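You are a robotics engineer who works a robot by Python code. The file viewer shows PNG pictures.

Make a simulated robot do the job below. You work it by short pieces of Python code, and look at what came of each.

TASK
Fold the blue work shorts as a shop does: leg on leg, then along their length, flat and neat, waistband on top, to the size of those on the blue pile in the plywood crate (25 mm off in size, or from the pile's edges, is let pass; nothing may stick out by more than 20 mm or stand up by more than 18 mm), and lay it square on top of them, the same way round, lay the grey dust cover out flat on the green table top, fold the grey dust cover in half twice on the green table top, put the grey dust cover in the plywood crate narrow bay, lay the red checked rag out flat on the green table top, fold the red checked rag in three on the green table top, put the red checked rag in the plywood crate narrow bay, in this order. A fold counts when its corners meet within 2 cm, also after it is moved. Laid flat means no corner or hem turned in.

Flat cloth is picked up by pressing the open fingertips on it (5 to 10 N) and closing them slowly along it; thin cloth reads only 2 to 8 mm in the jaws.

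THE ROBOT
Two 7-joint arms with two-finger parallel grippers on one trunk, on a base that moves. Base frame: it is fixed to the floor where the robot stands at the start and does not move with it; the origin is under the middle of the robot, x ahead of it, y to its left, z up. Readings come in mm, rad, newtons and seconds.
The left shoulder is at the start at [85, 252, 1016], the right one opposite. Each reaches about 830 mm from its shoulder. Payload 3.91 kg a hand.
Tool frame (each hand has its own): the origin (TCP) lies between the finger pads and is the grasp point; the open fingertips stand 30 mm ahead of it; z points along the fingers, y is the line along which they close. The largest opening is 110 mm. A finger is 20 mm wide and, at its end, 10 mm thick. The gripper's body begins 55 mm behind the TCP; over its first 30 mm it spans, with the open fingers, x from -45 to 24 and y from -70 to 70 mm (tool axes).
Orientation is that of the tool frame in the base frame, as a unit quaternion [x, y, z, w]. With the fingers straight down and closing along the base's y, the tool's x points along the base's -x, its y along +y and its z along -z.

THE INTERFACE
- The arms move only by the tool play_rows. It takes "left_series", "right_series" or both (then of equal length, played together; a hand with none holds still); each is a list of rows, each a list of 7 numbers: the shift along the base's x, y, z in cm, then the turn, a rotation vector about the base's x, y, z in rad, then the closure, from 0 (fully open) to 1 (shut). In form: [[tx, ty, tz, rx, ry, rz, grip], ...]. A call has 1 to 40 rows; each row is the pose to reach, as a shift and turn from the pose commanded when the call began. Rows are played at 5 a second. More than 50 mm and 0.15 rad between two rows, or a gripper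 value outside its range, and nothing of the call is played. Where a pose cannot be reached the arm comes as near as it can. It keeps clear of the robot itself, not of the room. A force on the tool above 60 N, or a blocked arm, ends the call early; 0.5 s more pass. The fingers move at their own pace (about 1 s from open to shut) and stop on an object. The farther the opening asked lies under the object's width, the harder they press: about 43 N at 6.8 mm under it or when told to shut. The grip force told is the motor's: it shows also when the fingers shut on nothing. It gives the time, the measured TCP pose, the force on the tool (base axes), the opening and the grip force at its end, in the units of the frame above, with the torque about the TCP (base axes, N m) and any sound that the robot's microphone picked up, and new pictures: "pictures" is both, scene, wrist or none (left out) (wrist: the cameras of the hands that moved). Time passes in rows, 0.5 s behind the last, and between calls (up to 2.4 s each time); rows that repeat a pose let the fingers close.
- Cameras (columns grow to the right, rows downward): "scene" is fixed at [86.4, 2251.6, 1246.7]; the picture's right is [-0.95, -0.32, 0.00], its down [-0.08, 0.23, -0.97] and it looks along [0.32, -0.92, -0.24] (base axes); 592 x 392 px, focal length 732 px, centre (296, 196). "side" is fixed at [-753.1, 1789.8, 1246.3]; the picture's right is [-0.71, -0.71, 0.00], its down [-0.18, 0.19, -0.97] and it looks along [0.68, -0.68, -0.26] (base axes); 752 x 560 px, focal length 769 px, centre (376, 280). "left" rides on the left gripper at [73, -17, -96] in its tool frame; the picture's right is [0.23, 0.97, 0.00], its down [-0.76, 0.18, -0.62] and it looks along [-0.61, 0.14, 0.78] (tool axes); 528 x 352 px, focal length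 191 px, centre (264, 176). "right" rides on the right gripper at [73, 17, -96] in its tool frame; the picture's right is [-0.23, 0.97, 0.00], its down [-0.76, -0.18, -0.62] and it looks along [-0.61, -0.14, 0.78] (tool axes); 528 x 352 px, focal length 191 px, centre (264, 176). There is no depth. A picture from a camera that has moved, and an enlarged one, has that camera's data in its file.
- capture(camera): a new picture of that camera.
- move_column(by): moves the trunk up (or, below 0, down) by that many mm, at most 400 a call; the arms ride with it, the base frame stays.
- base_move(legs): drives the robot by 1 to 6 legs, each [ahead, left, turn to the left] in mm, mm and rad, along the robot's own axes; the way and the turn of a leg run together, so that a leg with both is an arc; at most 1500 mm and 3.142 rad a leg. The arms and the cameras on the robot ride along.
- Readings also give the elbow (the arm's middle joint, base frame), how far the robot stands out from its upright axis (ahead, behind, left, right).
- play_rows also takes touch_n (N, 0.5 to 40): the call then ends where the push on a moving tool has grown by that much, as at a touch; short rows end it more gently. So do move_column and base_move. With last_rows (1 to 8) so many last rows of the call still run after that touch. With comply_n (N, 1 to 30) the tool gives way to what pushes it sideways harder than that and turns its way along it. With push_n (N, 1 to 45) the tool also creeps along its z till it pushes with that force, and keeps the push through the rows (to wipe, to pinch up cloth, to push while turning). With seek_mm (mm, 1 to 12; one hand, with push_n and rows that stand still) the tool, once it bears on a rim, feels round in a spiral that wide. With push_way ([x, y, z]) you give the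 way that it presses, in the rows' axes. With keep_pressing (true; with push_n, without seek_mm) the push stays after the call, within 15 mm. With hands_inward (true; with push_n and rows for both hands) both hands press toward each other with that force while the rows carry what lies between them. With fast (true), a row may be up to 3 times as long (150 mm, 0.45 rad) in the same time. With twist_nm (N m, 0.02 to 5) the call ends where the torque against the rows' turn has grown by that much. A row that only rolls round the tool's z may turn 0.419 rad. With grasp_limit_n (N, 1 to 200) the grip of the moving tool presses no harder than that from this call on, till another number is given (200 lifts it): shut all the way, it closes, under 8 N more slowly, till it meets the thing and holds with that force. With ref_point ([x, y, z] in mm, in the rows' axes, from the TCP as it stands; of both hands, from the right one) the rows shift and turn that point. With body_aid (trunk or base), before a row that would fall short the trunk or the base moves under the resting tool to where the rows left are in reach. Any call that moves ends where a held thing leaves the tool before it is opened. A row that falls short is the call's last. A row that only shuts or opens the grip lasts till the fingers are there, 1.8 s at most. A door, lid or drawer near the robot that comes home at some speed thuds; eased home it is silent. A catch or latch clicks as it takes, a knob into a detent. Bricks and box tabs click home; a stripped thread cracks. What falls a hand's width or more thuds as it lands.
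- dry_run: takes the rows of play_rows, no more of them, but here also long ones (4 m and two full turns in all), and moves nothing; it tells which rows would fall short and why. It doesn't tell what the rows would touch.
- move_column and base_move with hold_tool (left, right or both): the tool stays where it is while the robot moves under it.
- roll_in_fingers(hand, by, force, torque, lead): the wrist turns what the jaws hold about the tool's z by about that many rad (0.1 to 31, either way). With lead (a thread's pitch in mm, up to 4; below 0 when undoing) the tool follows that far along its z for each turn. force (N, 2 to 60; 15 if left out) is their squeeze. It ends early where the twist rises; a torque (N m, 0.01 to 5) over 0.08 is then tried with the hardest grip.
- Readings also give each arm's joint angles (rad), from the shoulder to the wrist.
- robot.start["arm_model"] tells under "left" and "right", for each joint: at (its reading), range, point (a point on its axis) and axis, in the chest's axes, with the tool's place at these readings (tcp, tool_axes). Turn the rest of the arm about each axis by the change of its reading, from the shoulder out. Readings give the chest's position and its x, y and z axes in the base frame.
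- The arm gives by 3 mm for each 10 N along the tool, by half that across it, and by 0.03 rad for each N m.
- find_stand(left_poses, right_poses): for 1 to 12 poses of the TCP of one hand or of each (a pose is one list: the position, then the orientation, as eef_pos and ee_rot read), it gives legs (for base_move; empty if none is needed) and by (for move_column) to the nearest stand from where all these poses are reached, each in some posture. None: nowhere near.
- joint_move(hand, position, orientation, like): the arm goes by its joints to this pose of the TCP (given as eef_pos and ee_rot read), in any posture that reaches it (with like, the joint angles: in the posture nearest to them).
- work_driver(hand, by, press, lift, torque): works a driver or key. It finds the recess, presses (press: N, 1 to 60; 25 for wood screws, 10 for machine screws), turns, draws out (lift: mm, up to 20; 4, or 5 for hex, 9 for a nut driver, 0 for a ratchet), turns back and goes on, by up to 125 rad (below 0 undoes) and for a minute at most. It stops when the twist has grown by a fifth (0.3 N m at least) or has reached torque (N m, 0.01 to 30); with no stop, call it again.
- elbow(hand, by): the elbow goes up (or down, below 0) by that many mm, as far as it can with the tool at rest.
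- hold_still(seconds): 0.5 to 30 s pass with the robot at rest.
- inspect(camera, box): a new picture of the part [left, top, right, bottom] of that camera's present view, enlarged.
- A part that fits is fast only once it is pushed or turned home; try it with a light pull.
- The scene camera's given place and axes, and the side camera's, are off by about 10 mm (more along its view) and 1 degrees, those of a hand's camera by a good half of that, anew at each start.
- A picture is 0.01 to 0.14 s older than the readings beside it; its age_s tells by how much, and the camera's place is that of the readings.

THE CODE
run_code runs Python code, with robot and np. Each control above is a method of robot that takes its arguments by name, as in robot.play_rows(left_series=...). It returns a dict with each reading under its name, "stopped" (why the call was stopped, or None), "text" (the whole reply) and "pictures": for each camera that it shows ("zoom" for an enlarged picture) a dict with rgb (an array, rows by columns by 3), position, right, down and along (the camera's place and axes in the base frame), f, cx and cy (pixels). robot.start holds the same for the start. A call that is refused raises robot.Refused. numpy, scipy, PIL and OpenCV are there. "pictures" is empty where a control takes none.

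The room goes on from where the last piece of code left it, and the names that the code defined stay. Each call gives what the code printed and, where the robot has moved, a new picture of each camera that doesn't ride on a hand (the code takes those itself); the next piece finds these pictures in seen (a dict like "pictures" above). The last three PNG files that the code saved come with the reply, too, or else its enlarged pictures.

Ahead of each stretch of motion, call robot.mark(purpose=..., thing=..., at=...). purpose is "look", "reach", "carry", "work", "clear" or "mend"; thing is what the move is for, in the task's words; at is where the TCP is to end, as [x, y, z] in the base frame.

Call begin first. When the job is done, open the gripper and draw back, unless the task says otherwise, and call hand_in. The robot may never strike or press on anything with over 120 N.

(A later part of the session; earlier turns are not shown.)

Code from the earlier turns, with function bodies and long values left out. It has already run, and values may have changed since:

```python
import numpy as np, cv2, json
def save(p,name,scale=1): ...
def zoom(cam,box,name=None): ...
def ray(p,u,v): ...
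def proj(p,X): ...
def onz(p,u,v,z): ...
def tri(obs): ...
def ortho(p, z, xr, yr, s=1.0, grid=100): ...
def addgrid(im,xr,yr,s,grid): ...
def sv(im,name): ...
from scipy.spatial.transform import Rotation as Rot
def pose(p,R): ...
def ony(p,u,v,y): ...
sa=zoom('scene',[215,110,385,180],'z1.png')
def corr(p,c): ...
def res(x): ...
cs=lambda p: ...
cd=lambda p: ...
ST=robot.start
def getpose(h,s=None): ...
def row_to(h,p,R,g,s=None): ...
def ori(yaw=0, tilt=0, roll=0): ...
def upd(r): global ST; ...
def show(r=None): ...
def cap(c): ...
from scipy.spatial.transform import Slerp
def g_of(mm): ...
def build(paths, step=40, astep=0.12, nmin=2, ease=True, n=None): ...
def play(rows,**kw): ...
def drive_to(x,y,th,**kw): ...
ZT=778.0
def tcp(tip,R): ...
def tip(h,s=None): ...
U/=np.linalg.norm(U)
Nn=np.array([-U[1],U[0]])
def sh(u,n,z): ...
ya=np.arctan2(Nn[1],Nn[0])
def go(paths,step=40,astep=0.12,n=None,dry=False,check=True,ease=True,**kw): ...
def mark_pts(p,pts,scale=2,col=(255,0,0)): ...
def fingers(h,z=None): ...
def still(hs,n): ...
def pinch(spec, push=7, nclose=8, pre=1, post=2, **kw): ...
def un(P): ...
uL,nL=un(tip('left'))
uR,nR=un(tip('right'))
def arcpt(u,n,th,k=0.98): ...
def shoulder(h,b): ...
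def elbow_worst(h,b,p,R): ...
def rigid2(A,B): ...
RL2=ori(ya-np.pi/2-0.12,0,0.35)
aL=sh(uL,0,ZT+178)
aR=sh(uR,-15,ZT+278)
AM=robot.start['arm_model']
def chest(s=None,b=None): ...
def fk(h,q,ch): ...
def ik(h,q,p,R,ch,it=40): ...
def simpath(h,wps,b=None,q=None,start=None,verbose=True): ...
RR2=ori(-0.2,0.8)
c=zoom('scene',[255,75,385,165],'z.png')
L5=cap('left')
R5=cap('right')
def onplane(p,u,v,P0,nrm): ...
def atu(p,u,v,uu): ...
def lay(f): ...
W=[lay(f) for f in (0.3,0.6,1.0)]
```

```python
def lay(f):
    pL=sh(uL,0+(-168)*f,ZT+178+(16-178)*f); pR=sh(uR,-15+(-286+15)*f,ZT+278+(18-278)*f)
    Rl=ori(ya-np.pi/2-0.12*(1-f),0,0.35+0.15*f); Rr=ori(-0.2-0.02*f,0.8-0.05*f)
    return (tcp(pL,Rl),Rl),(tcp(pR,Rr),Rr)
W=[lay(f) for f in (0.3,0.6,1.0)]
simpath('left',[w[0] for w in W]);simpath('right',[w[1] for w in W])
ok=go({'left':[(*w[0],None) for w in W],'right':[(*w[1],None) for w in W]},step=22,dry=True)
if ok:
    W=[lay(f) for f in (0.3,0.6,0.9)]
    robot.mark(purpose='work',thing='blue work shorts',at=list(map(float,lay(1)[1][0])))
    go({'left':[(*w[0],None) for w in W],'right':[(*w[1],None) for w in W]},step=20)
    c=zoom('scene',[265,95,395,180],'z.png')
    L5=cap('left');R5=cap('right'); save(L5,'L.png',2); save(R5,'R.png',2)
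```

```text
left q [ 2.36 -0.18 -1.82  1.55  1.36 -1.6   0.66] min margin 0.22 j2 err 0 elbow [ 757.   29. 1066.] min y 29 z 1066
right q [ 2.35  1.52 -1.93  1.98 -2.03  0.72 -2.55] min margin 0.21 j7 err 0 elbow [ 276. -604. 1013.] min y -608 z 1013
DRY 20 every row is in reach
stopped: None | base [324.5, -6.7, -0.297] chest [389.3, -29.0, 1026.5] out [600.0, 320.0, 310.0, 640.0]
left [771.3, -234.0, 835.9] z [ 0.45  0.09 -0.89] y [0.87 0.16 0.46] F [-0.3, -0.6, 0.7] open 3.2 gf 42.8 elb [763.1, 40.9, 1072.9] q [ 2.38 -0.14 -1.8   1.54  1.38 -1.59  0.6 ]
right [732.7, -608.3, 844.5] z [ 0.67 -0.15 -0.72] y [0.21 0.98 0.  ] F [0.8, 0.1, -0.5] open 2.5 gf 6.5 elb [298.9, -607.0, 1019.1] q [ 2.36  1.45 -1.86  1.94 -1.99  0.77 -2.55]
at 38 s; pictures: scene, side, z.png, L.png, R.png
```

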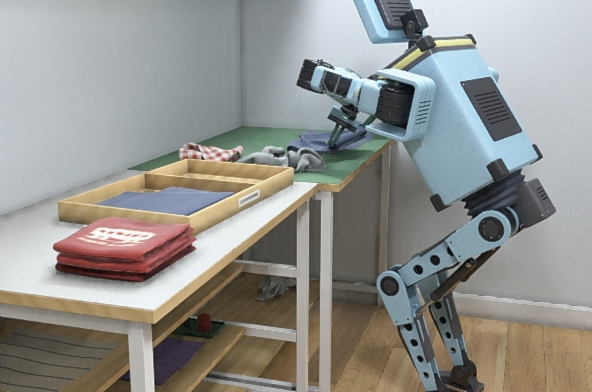

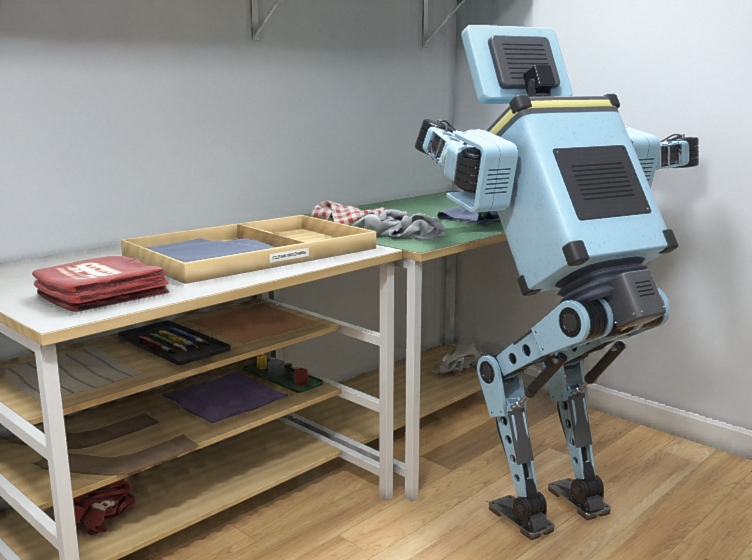

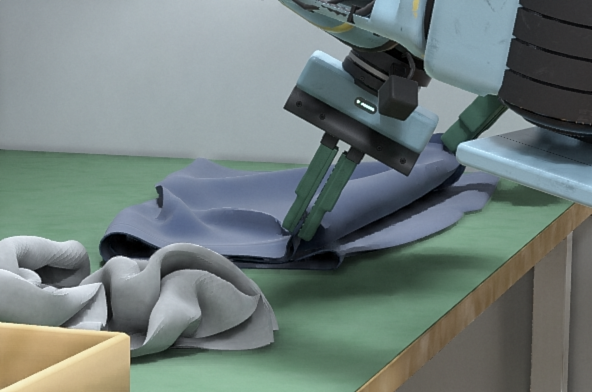

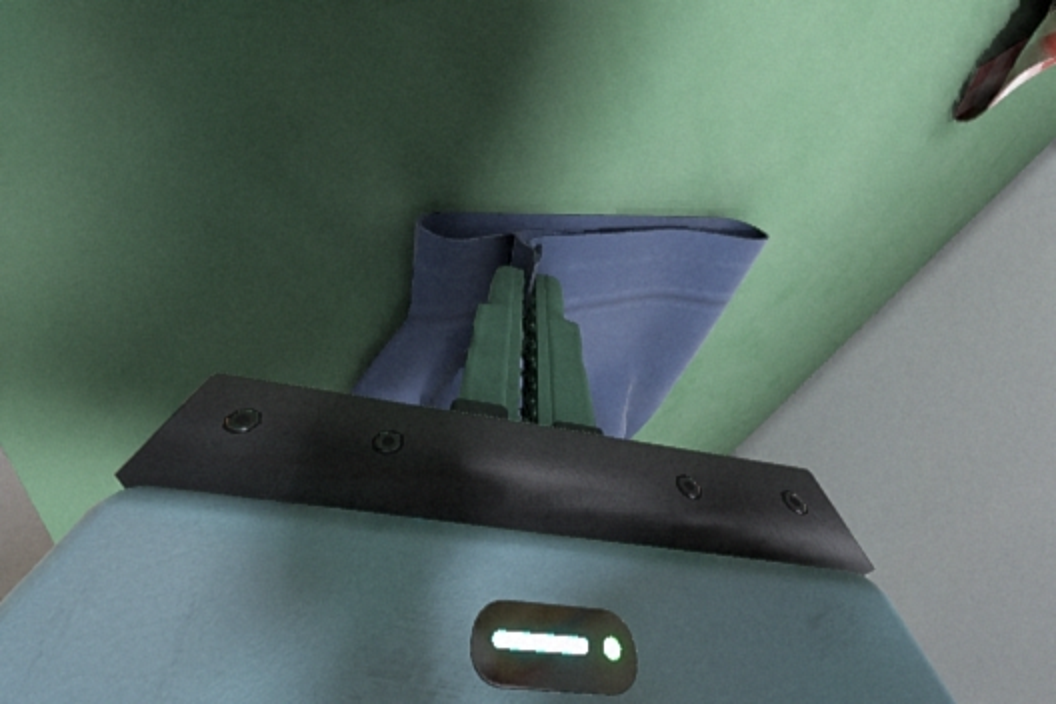

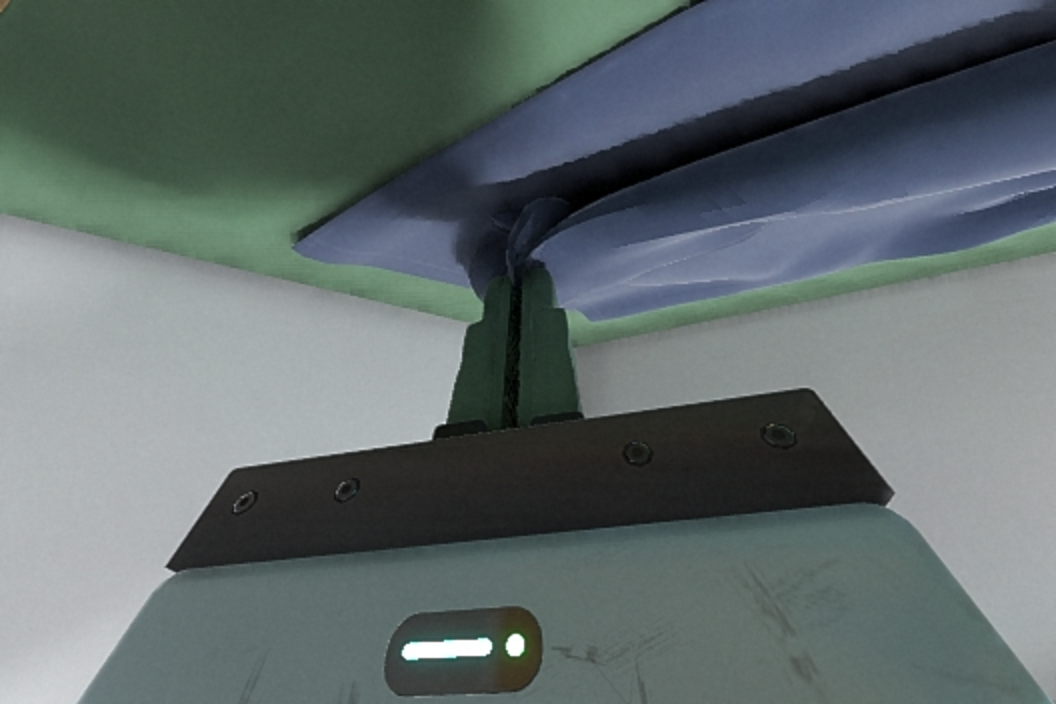

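```python
r_=zoom('right',[130,60,370,200],'z1.png')
l_=zoom('left',[170,80,400,220],'z2.png')
c=zoom('scene',[285,118,385,168],'z3.png')
print('near waist edge',un(onz(L5,416/2,224/2,792)),'flap edge',un(onz(L5,513/2,236/2,805)),'fold',un(onz(L5,768/2,237/2,792)))
print('near hem corner',un(onz(R5,293/2,246/2,785)),'tips',un(tip('left')),un(tip('right')))
```

```text
near waist edge [   2.683 -189.775] flap edge [   0.492 -160.864] fold [ 5.957 16.626]
near hem corner [ 467.458 -304.08 ] tips [  24.    -151.784] [ 391.458 -258.263]
at 38 s; pictures: z1.png, z2.png, z3.png
```

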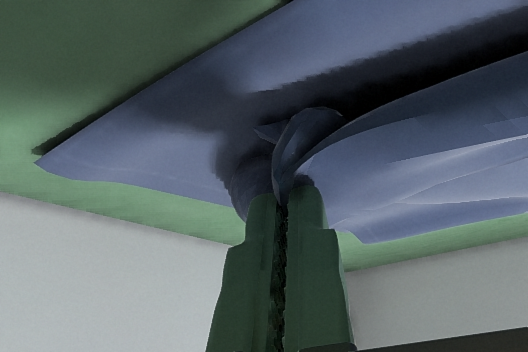

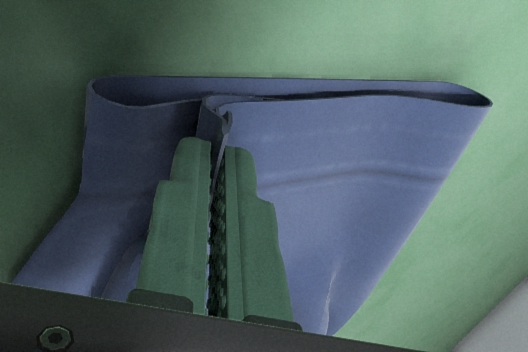

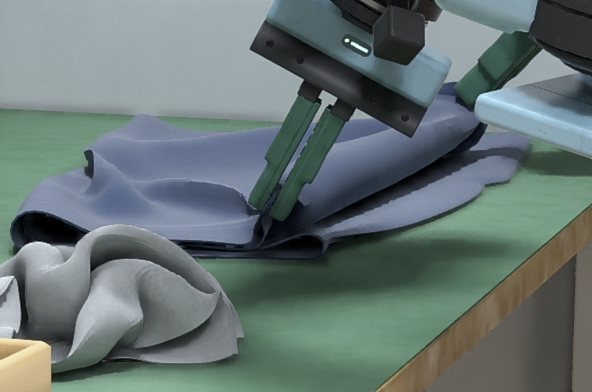

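```python
_,Rl=getpose('left'); _,Rr=getpose('right')
pL=sh(uL,-169,ZT+25); pR=sh(uR,-292,ZT+28)
r=go({'left':[(tcp(pL,Rl),Rl,None)],'right':[(tcp(pR,Rr),Rr,None)]},step=12)
robot.mark(purpose='clear',thing='blue work shorts',at=list(map(float,tcp(pL+[0,0,60],Rl))))
r=go({'left':[(tcp(pL+[0,0,2],Rl),Rl,g_of(26))],'right':[(tcp(pR,Rr),Rr,g_of(34))]},n=3)
r=go({'left':[(tcp(pL+[-10,0,60],Rl),Rl,g_of(40))],'right':[(tcp(pR+[-25,10,60],Rr),Rr,g_of(45))]},step=25)
L5=cap('left');R5=cap('right'); save(L5,'L.png',2); save(R5,'R.png',2)
c=zoom('scene',[285,118,385,168],'z3.png')
```

```text
stopped: None | base [324.5, -6.7, -0.297] chest [389.3, -28.9, 1026.6] out [570.0, 320.0, 320.0, 650.0]
left [754.8, -236.8, 829.8] z [ 0.46  0.08 -0.89] y [0.87 0.17 0.46] F [-0.6, -1.3, 0.6] open 3.2 gf 43.1 elb [760.1, 33.2, 1069.1] q [ 2.37 -0.16 -1.8   1.56  1.37 -1.6   0.64]
right [699.6, -614.9, 826.6] z [ 0.68 -0.14 -0.72] y [0.21 0.98 0.  ] F [1.1, 1.6, -0.2] open 2.5 gf 6.1 elb [266.0, -601.9, 1010.9] q [ 2.32  1.55 -1.87  2.   -2.01  0.73 -2.59]
stopped: None | base [324.5, -6.7, -0.297] chest [389.1, -28.9, 1026.7] out [570.0, 320.0, 320.0, 650.0]
left [754.2, -236.7, 831.3] z [ 0.45  0.09 -0.89] y [0.87 0.16 0.46] F [-0.4, -0.1, 0.3] open 25.6 gf 0.0 elb [758.8, 32.8, 1070.0] q [ 2.37 -0.16 -1.79  1.56  1.38 -1.6   0.63]
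right [699.3, -615.4, 828.9] z [ 0.67 -0.15 -0.73] y [0.22 0.98 0.  ] F [0.1, -0.2, -0.4] open 34.6 gf 0.0 elb [266.9, -603.0, 1011.8] q [ 2.32  1.55 -1.87  2.   -2.01  0.74 -2.58]
stopped: None | base [324.5, -6.7, -0.297] chest [389.3, -28.9, 1026.6] out [540.0, 320.0, 320.0, 650.0]
left [744.6, -236.8, 890.6] z [ 0.45  0.09 -0.89] y [0.87 0.16 0.46] F [-0.6, -0.3, 0.6] open 39.6 gf 0.1 elb [754.1, 36.8, 1102.1] q [ 2.46 -0.16 -1.7   1.57  1.46 -1.68  0.61]
right [674.1, -603.6, 887.3] z [ 0.67 -0.15 -0.73] y [ 0.21  0.98 -0.  ] F [0.2, -0.5, -0.2] open 45.4 gf 0.1 elb [239.2, -596.3, 1012.0] q [ 2.39  1.64 -1.74  2.1  -1.88  0.92 -2.66]
at 41 s; pictures: scene, side, L.png, R.png, z3.png
```

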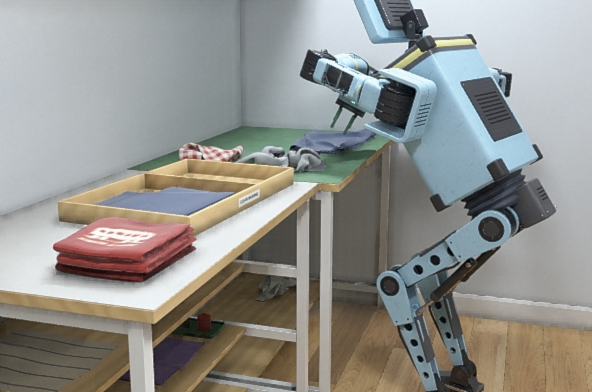

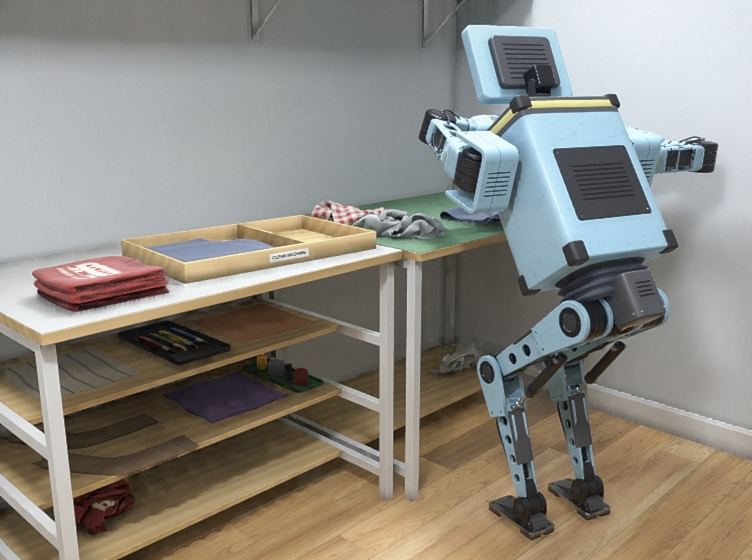

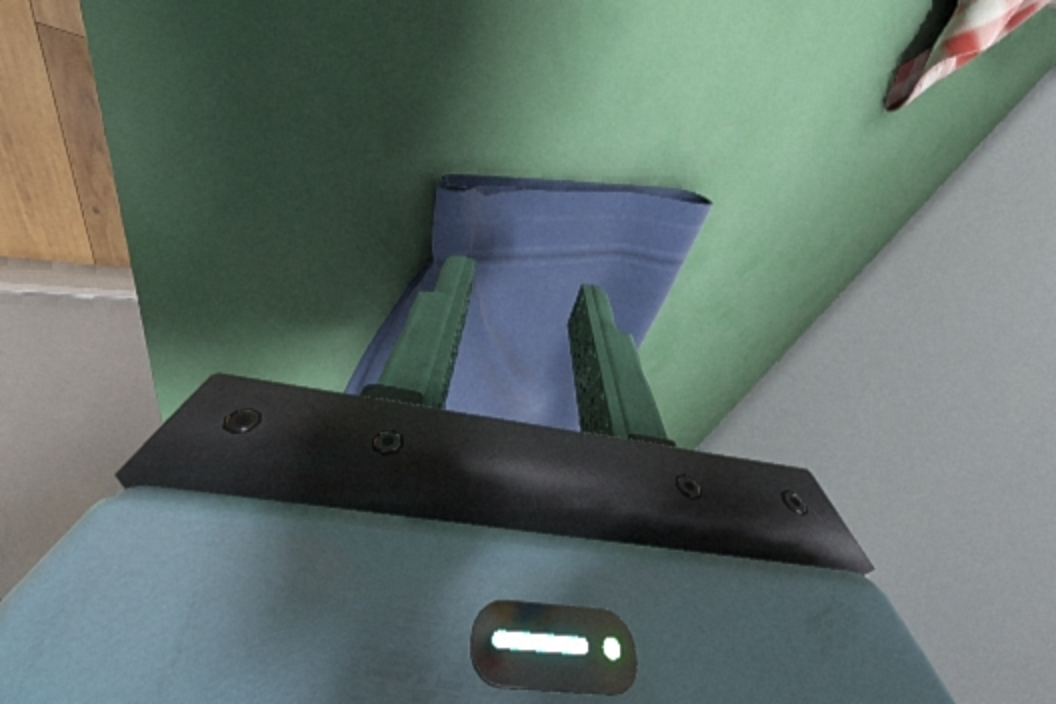

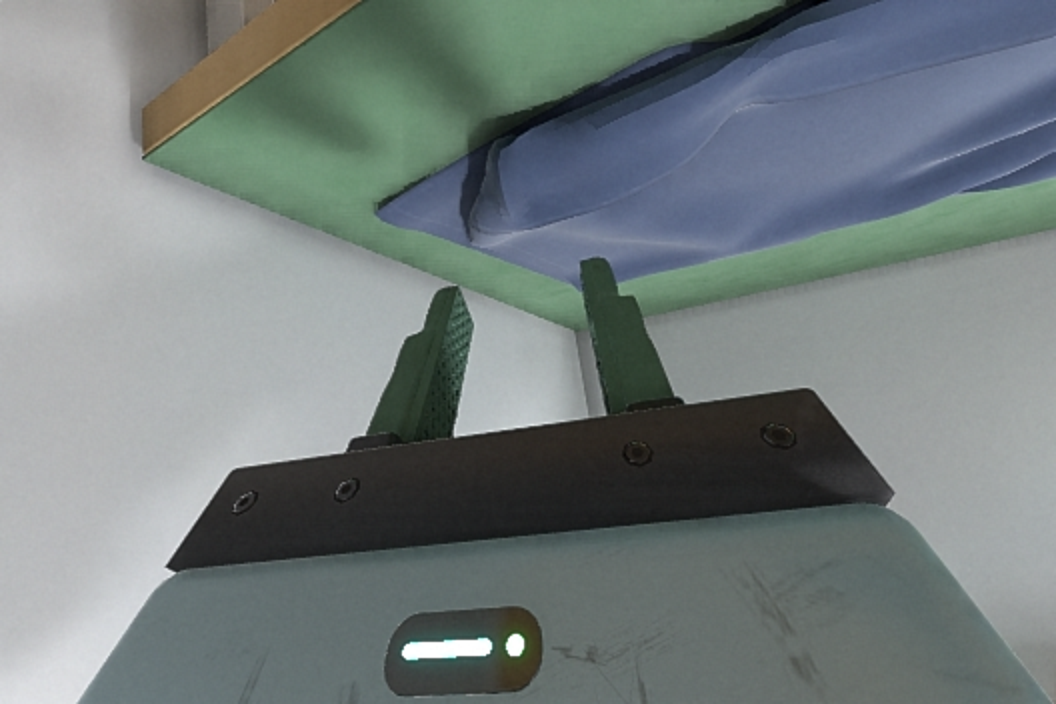

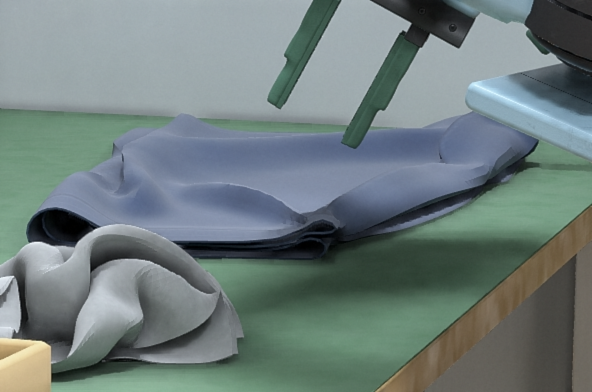

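```python
show()
def oriW(h,v=0.2,t=0.0):
    # closing along U, camera on the +n side; v: V-tilt about U (fingers lean toward the other hand); t: lean about n (fingers toward +u)
    R=ori(ya-np.pi)
    s=1 if h=='left' else -1
    return Rot.from_rotvec(np.r_[Nn,0]*t*-1)*Rot.from_rotvec(np.r_[U,0]*v*s*-1)*R
for h in ('left','right'):
    R=oriW(h,0.2,0.1); print(h,'z',R.apply([0,0,1]),'z.n',R.apply([0,0,1])[:2]@Nn,'z.u',R.apply([0,0,1])[:2]@U,'x',R.apply([1,0,0]))
```

```text
stopped: None | base [324.5, -6.7, -0.297] chest [389.3, -28.9, 1026.6] out [540.0, 320.0, 320.0, 650.0]
left [744.6, -236.8, 890.6] z [ 0.45  0.09 -0.89] y [0.87 0.16 0.46] F [-0.6, -0.3, 0.6] open 39.6 gf 0.1 elb [754.1, 36.8, 1102.1] q [ 2.46 -0.16 -1.7   1.57  1.46 -1.68  0.61]
right [674.1, -603.6, 887.3] z [ 0.67 -0.15 -0.73] y [ 0.21  0.98 -0.  ] F [0.2, -0.5, -0.2] open 45.4 gf 0.1 elb [239.2, -596.3, 1012.0] q [ 2.39  1.64 -1.74  2.1  -1.88  0.92 -2.66]
left z [-0.175 -0.135 -0.975] z.n -0.1986693307950613 z.u 0.09784339500725574 x [ 0.965  0.174 -0.198]
right z [ 0.214 -0.057 -0.975] z.n 0.1986693307950613 z.u 0.09784339500725572 x [0.957 0.213 0.198]
at 41 s; pictures: none, as the robot has not moved
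```

```python
RLw=oriW('left',0.05,0.1); RRw=oriW('right',0.3,0.1)
gL=sh(20,-22,ZT+50); gR=sh(20,-165,ZT+50)
midL=(np.array([860,-170,1010.]),ori(-2.0)); midR=(np.array([770,-470,1030.]),ori(-1.45))
simpath('left',[midL,(tcp(gL,RLw),RLw),(tcp(gL-[0,0,45],RLw),RLw)])
simpath('right',[midR,(tcp(gR,RRw),RRw),(tcp(gR-[0,0,45],RRw),RRw)])
go({'left':[(*midL,g_of(64)),(tcp(gL,RLw),RLw,None),(tcp(gL-[0,0,45],RLw),RLw,None)],'right':[(*midR,g_of(64)),(tcp(gR,RRw),RRw,None),(tcp(gR-[0,0,45],RRw),RRw,None)]},dry=True)
```

```text
left q [ 2.14  0.08 -1.55  1.05  1.59 -1.48 -1.68] min margin 0.19 j6 err 0 elbow [ 798.  106. 1003.] min y 63 z 1003
right q [ 2.34  0.52 -1.82  2.08 -1.85  1.3   1.1 ] min margin 0.12 j6 err 0 elbow [ 577. -496. 1057.] min y -608 z 1019
DRY 30 every row is in reach
at 41 s; pictures: scene, side
```

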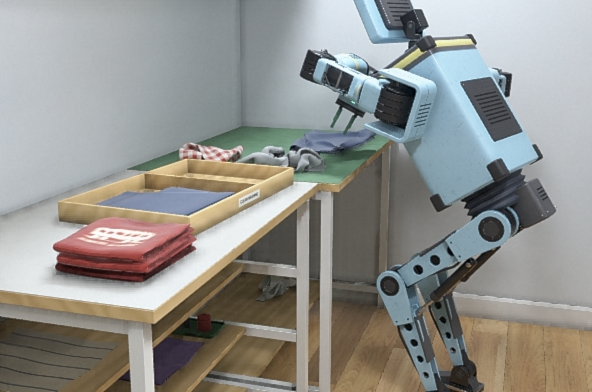

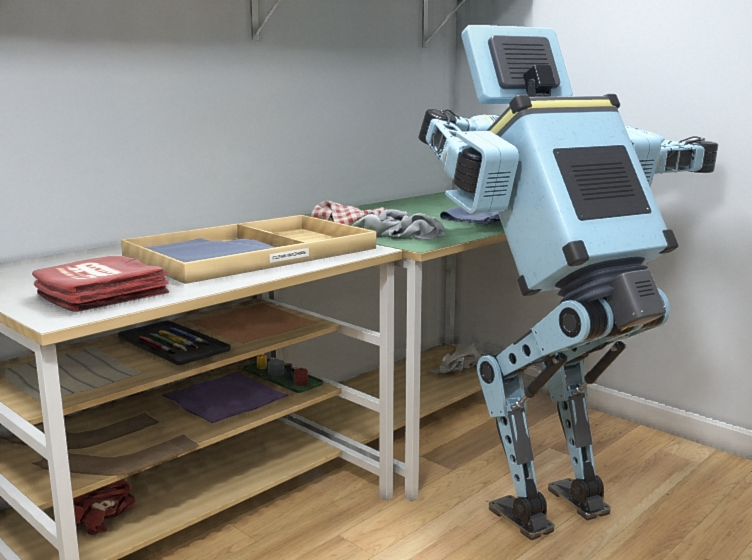

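```python
robot.mark(purpose='reach',thing='blue work shorts',at=list(map(float,tcp(gR-[0,0,45],RRw))))
r=go({'left':[(*midL,g_of(64))],'right':[(*midR,g_of(64))]})
L6=cap('left');R6=cap('right')
L6z=zoom('left',[100,40,400,240]);R6z=zoom('right',[120,0,440,214])
save(L6z,'L.png',2);save(R6z,'R.png',2)
sv(np.hstack([ortho(L6z,788,(620,1080),(-760,-100),1,50),ortho(R6z,788,(620,1080),(-760,-100),1,50)]),'o1.png')
```

```text
stopped: None | base [324.5, -6.7, -0.297] chest [389.3, -29.1, 1026.1] out [620.0, 320.0, 330.0, 540.0]
left [859.0, -170.3, 1009.4] z [ 0. -0. -1.] y [ 0.91 -0.42  0.01] F [-0.6, -0.8, 0.0] open 62.6 gf 0.0 elb [785.0, 119.0, 1115.9] q [ 2.48  0.11 -1.45  1.18  1.79 -1.82 -0.58]
right [770.1, -469.9, 1029.7] z [ 0. -0. -1.] y [0.99 0.12 0.  ] F [-0.1, -0.4, 0.0] open 62.3 gf 0.1 elb [485.0, -547.1, 1128.9] q [ 2.66  0.79 -1.69  1.43 -1.27  1.84 -1.33]
at 45 s; pictures: scene, side, L.png, R.png, o1.png
```

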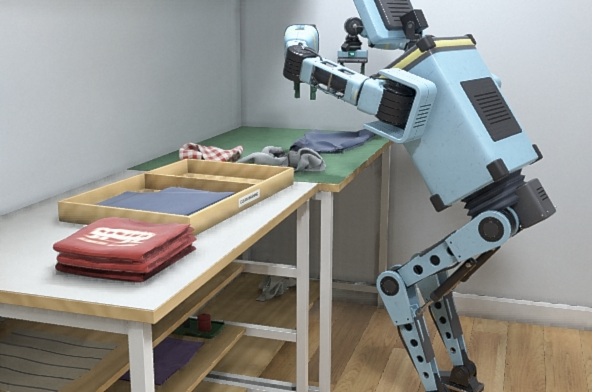

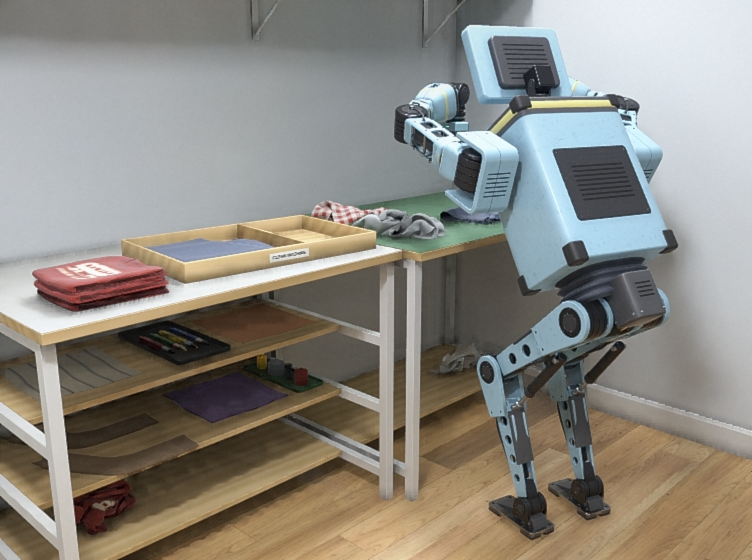

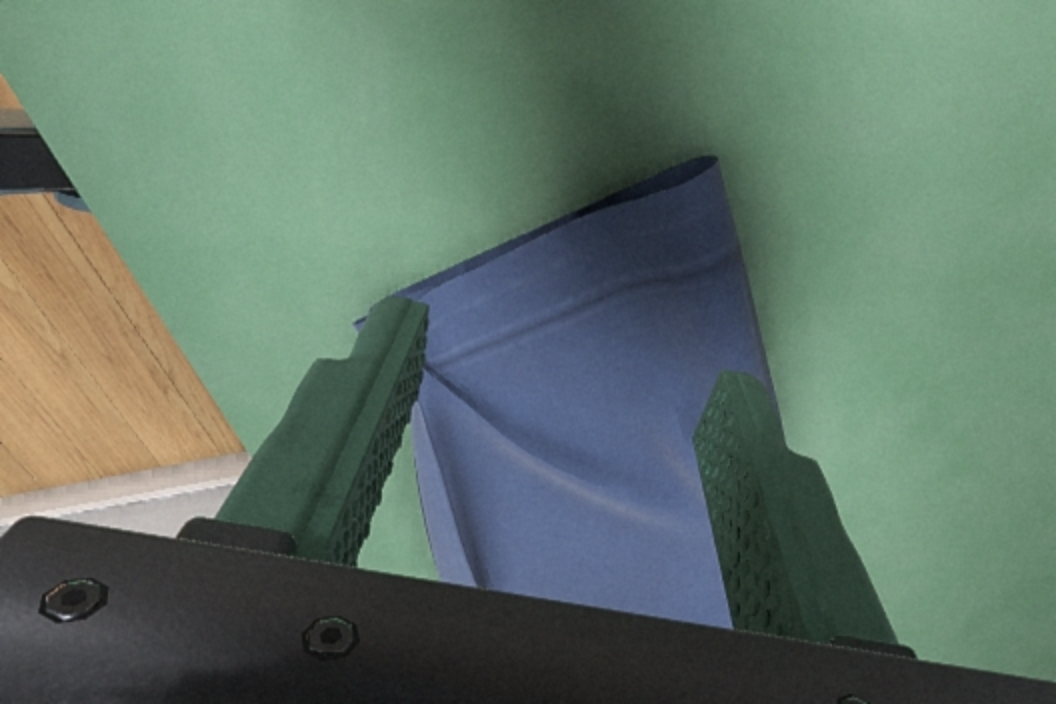

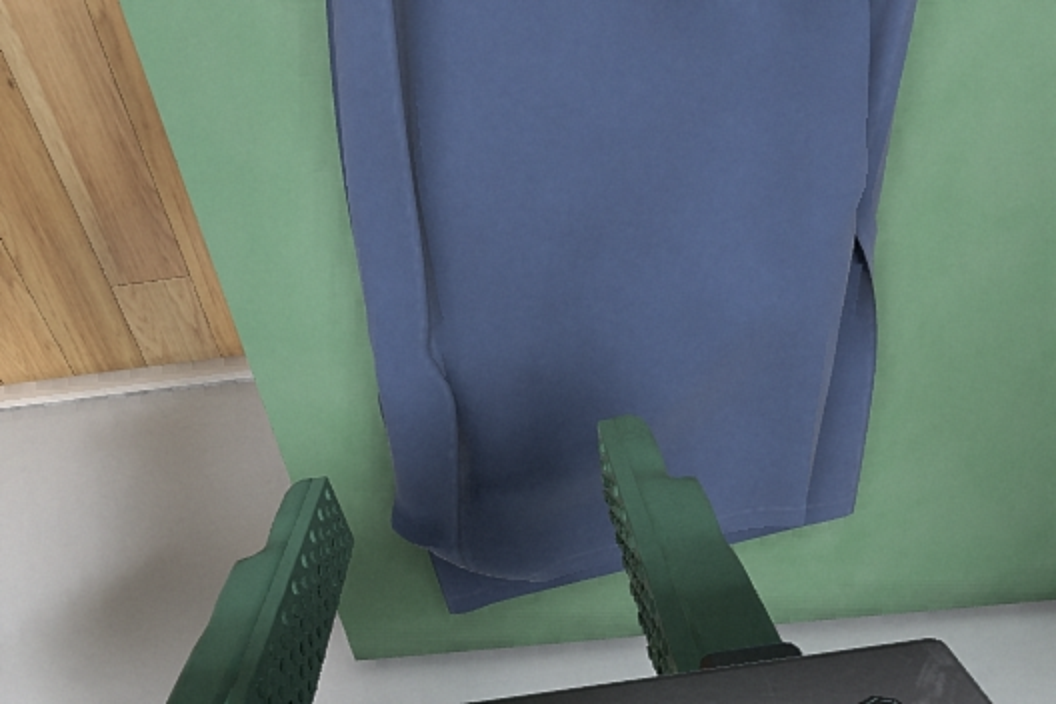

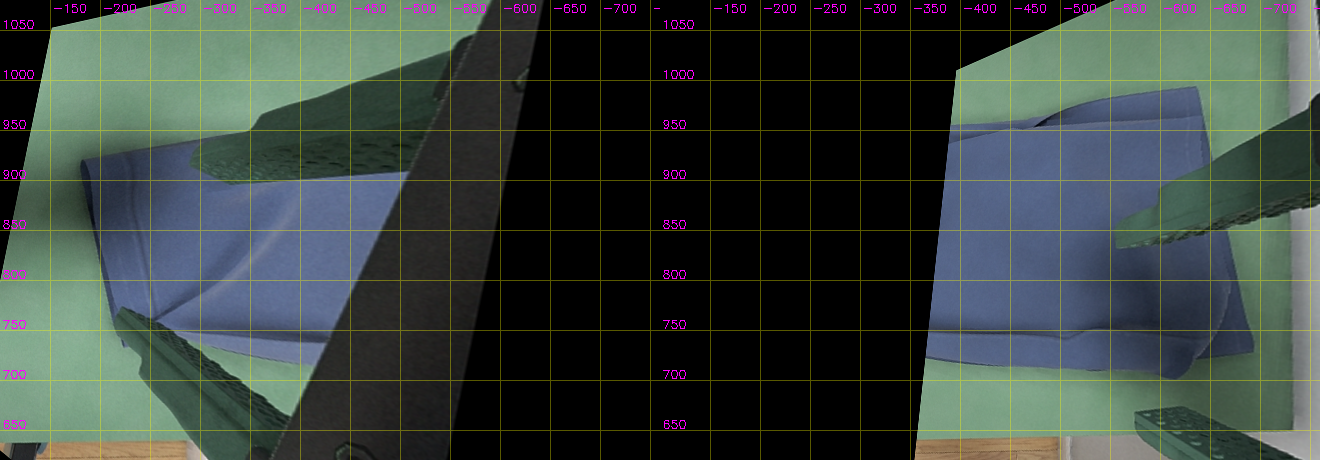

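```python
gL=sh(20,-33,ZT+50); gR=sh(20,-173,ZT+50)
r=go({'left':[(tcp(gL,RLw),RLw,g_of(62))],'right':[(tcp(gR+[0,-60,70],RRw),Rot.from_rotvec([0,0,0.4])*RRw,g_of(62)),(tcp(gR,RRw),RRw,g_of(62))][1:]})
L7=cap('left');R7=cap('right')
def fingers_v(h,z):
    return [np.r_[P[:2],z] for P in fingers(h)]
sv(mark_pts(L7,fingers_v('left',ZT+6)),'L.png'); sv(mark_pts(R7,fingers_v('right',ZT+6)),'R.png')
c=zoom('scene',[265,95,395,180],'z.png')
```

```text
stopped: None | base [324.5, -6.7, -0.297] chest [389.4, -28.9, 1026.3] out [690.0, 320.0, 320.0, 460.0]
left [901.9, -200.7, 857.0] z [-0.03 -0.1  -0.99] y [ 0.2  -0.98  0.1 ] F [-0.3, -0.4, 0.0] open 62.6 gf 0.0 elb [798.2, 107.0, 1023.9] q [ 2.2   0.09 -1.5   1.09  1.61 -1.55 -1.63]
right [754.5, -231.3, 856.1] z [ 0.31 -0.04 -0.95] y [ 0.19 -0.98  0.1 ] F [-0.1, -0.2, -0.1] open 62.3 gf 0.0 elb [565.1, -494.1, 1106.9] q [ 2.52  0.52 -1.87  2.11 -1.7   1.26  1.1 ]
at 48 s; pictures: scene, side, L.png, R.png, z.png
```

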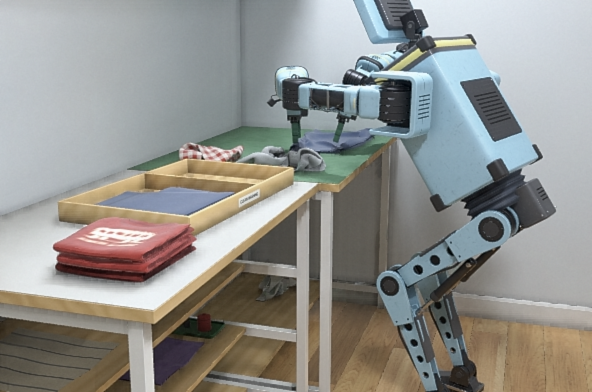

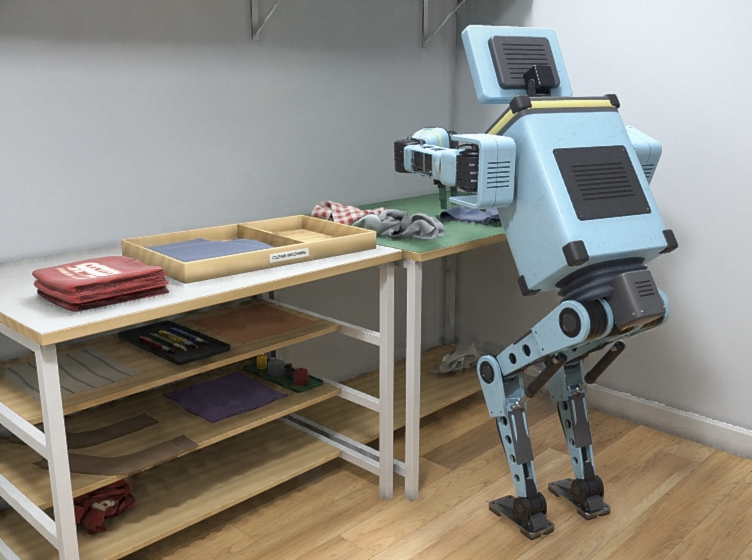

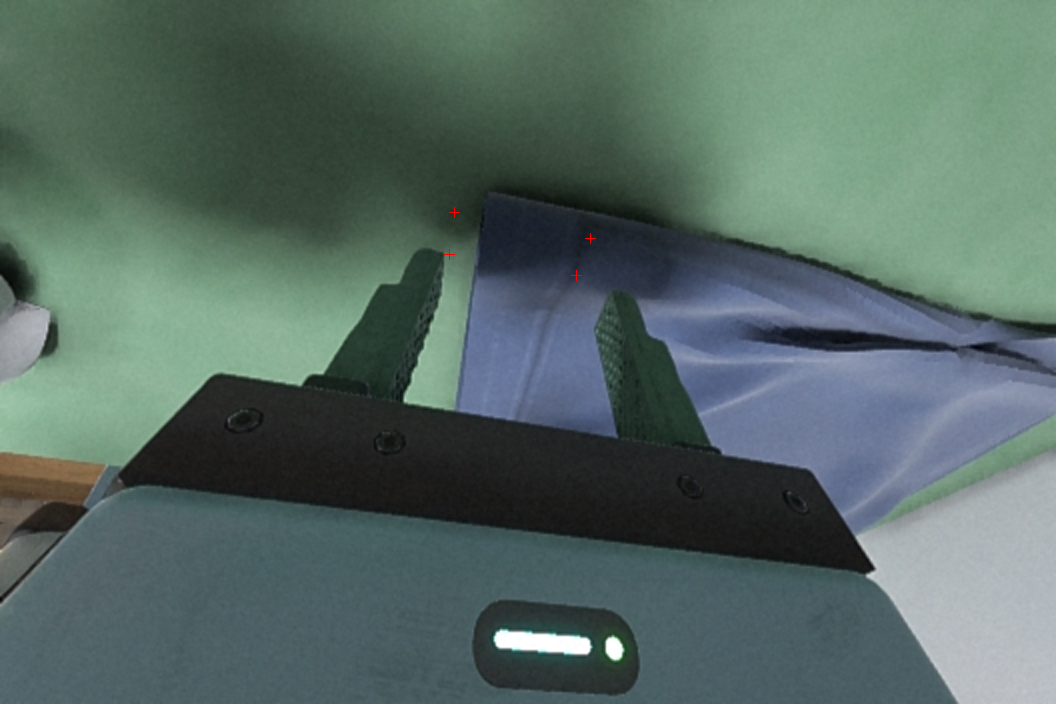

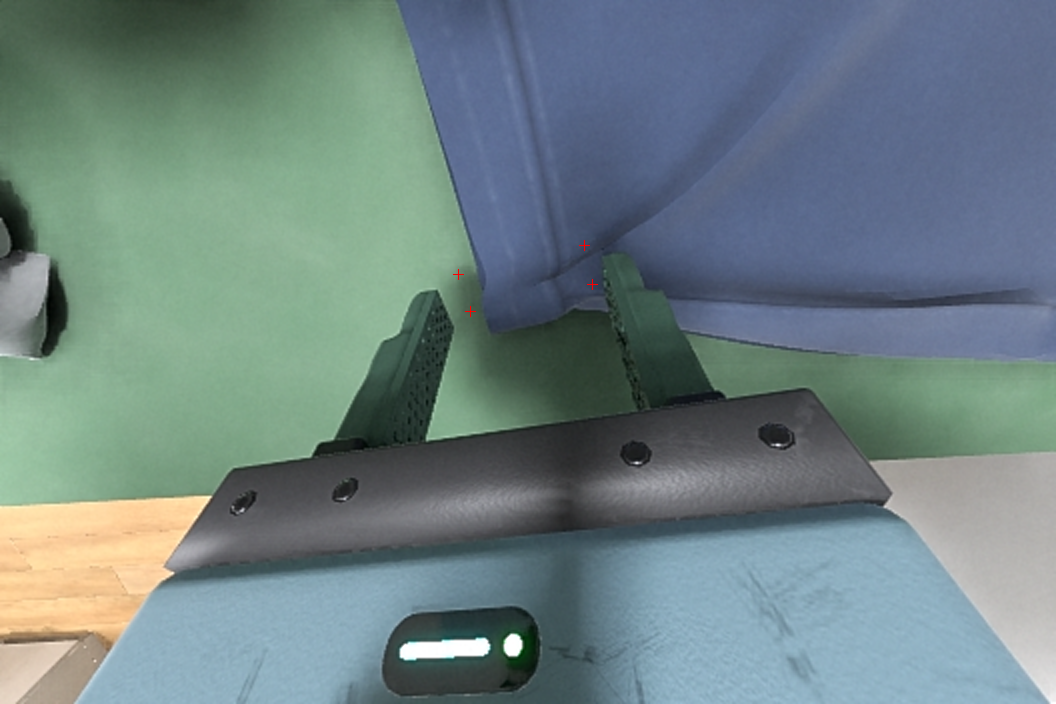

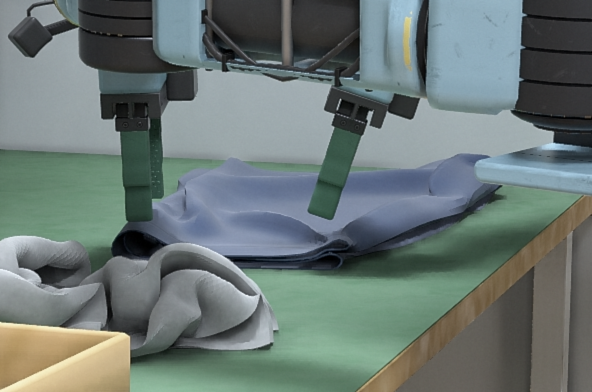

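```python
gL=sh(21,-33,ZT+14); gR=sh(21,-166,ZT+14)
r=go({'left':[(tcp(gL,RLw),RLw,None)],'right':[(tcp(gR,RRw),RRw,None)]},step=15)
r=play(still(['left','right'],4),push_n=7,push_way=[0,0,-1]); show()
print(tip('left'),tip('right'))
L7=cap('left');R7=cap('right'); save(L7,'L.png',2); save(R7,'R.png',2)
```

```text
stopped: None | base [324.5, -6.7, -0.297] chest [389.0, -29.1, 1026.9] out [690.0, 320.0, 320.0, 460.0]
left [901.6, -203.0, 822.7] z [-0.03 -0.11 -0.99] y [ 0.2  -0.97  0.1 ] F [0.0, -0.5, 0.4] open 62.6 gf 0.1 elb [797.9, 105.1, 1009.2] q [ 2.16  0.08 -1.54  1.09  1.59 -1.49 -1.64]
right [761.2, -230.6, 820.6] z [ 0.31 -0.04 -0.95] y [ 0.2  -0.98  0.1 ] F [0.0, -0.2, -0.2] open 62.3 gf 0.1 elb [574.9, -490.9, 1086.0] q [ 2.44  0.5  -1.91  2.08 -1.79  1.23  1.12]
stopped: None | base [324.5, -6.7, -0.297] chest [388.4, -28.9, 1026.9] out [690.0, 320.0, 320.0, 460.0]
left [901.4, -202.1, 817.6] z [-0.03 -0.11 -0.99] y [ 0.2  -0.97  0.1 ] F [0.5, 0.0, 7.5] open 62.6 gf 0.1 elb [797.9, 106.1, 1005.0] q [ 2.14  0.08 -1.54  1.09  1.58 -1.48 -1.64]
right [760.2, -230.0, 813.0] z [ 0.31 -0.03 -0.95] y [ 0.2  -0.98  0.1 ] F [-0.2, -1.4, 6.6] open 62.3 gf 0.2 elb [576.0, -491.0, 1081.1] q [ 2.43  0.5  -1.91  2.08 -1.82  1.22  1.13]
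[ 900.514 -205.262  787.78 ] [ 769.542 -231.026  784.51 ]
at 50 s; pictures: scene, side, L.png, R.png
```

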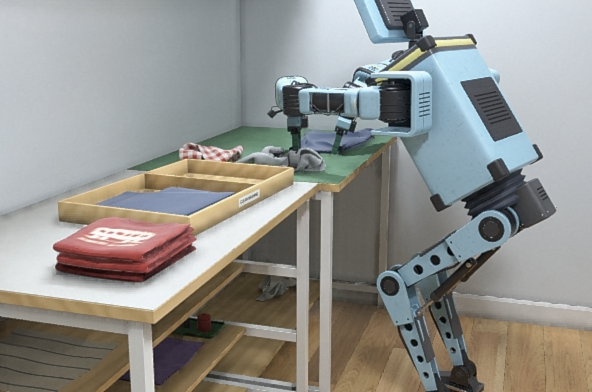

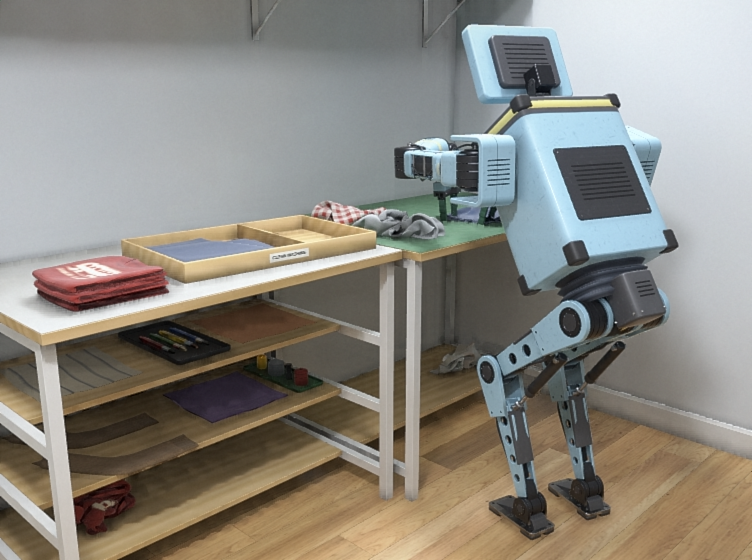

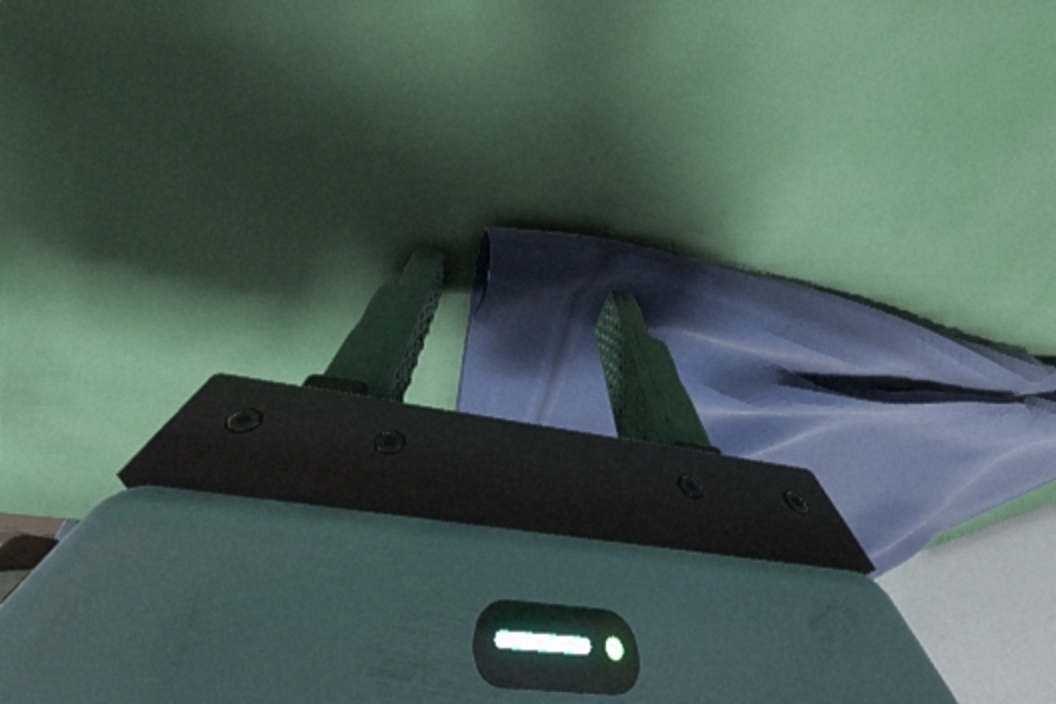

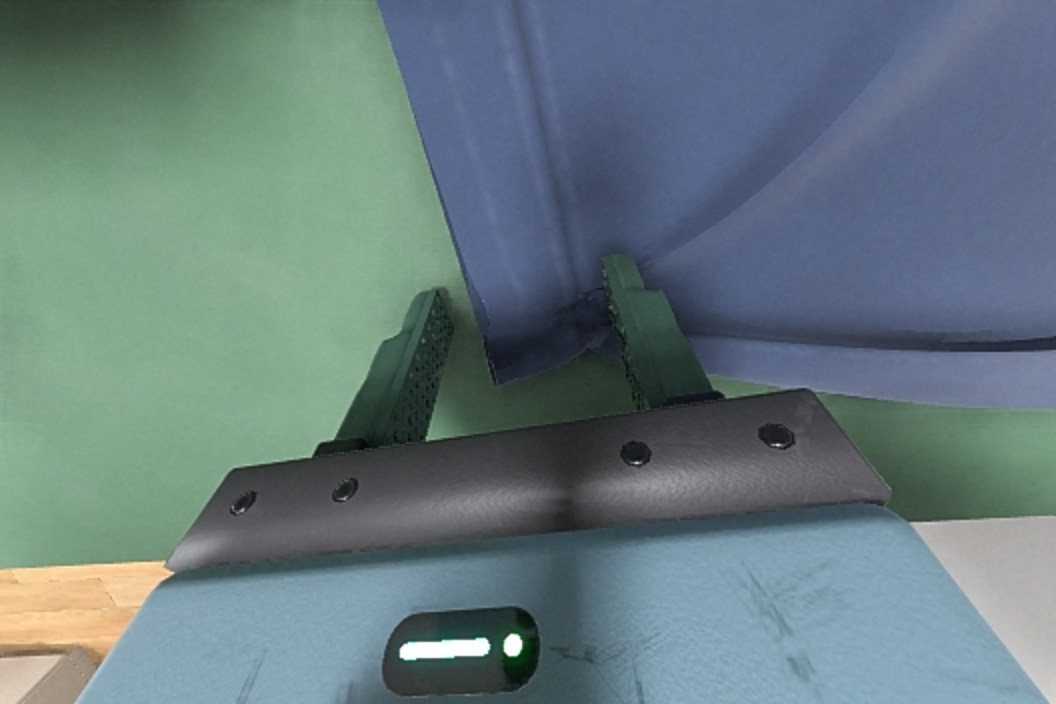

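```python
r=pinch({'left':np.r_[U*22,0],'right':np.r_[U*22,0]},nclose=10,post=3,push_way=[0,0,-1])
L7=zoom('left',[170,70,370,230]);R7=zoom('right',[160,70,360,230]); save(L7,'L.png',2); save(R7,'R.png',2)
c=zoom('scene',[285,118,385,168],'z3.png')
```

```text
stopped: None | base [324.5, -6.7, -0.297] chest [388.1, -27.8, 1027.0] out [700.0, 320.0, 310.0, 470.0]
left [904.9, -222.7, 819.7] z [-0.03 -0.11 -0.99] y [ 0.2  -0.98  0.1 ] F [-3.9, 2.7, 7.3] open 7.2 gf 13.3 elb [788.1, 80.0, 1004.9] q [ 2.14 -0.   -1.53  0.96  1.58 -1.49 -1.69]
right [764.6, -248.3, 813.8] z [ 0.31 -0.03 -0.95] y [ 0.2  -0.98  0.1 ] F [0.7, 5.6, 6.6] open 11.9 gf 40.8 elb [565.1, -504.9, 1077.9] q [ 2.42  0.55 -1.92  2.08 -1.81  1.2   1.07]
at 53 s; pictures: scene, side, L.png, R.png, z3.png
```

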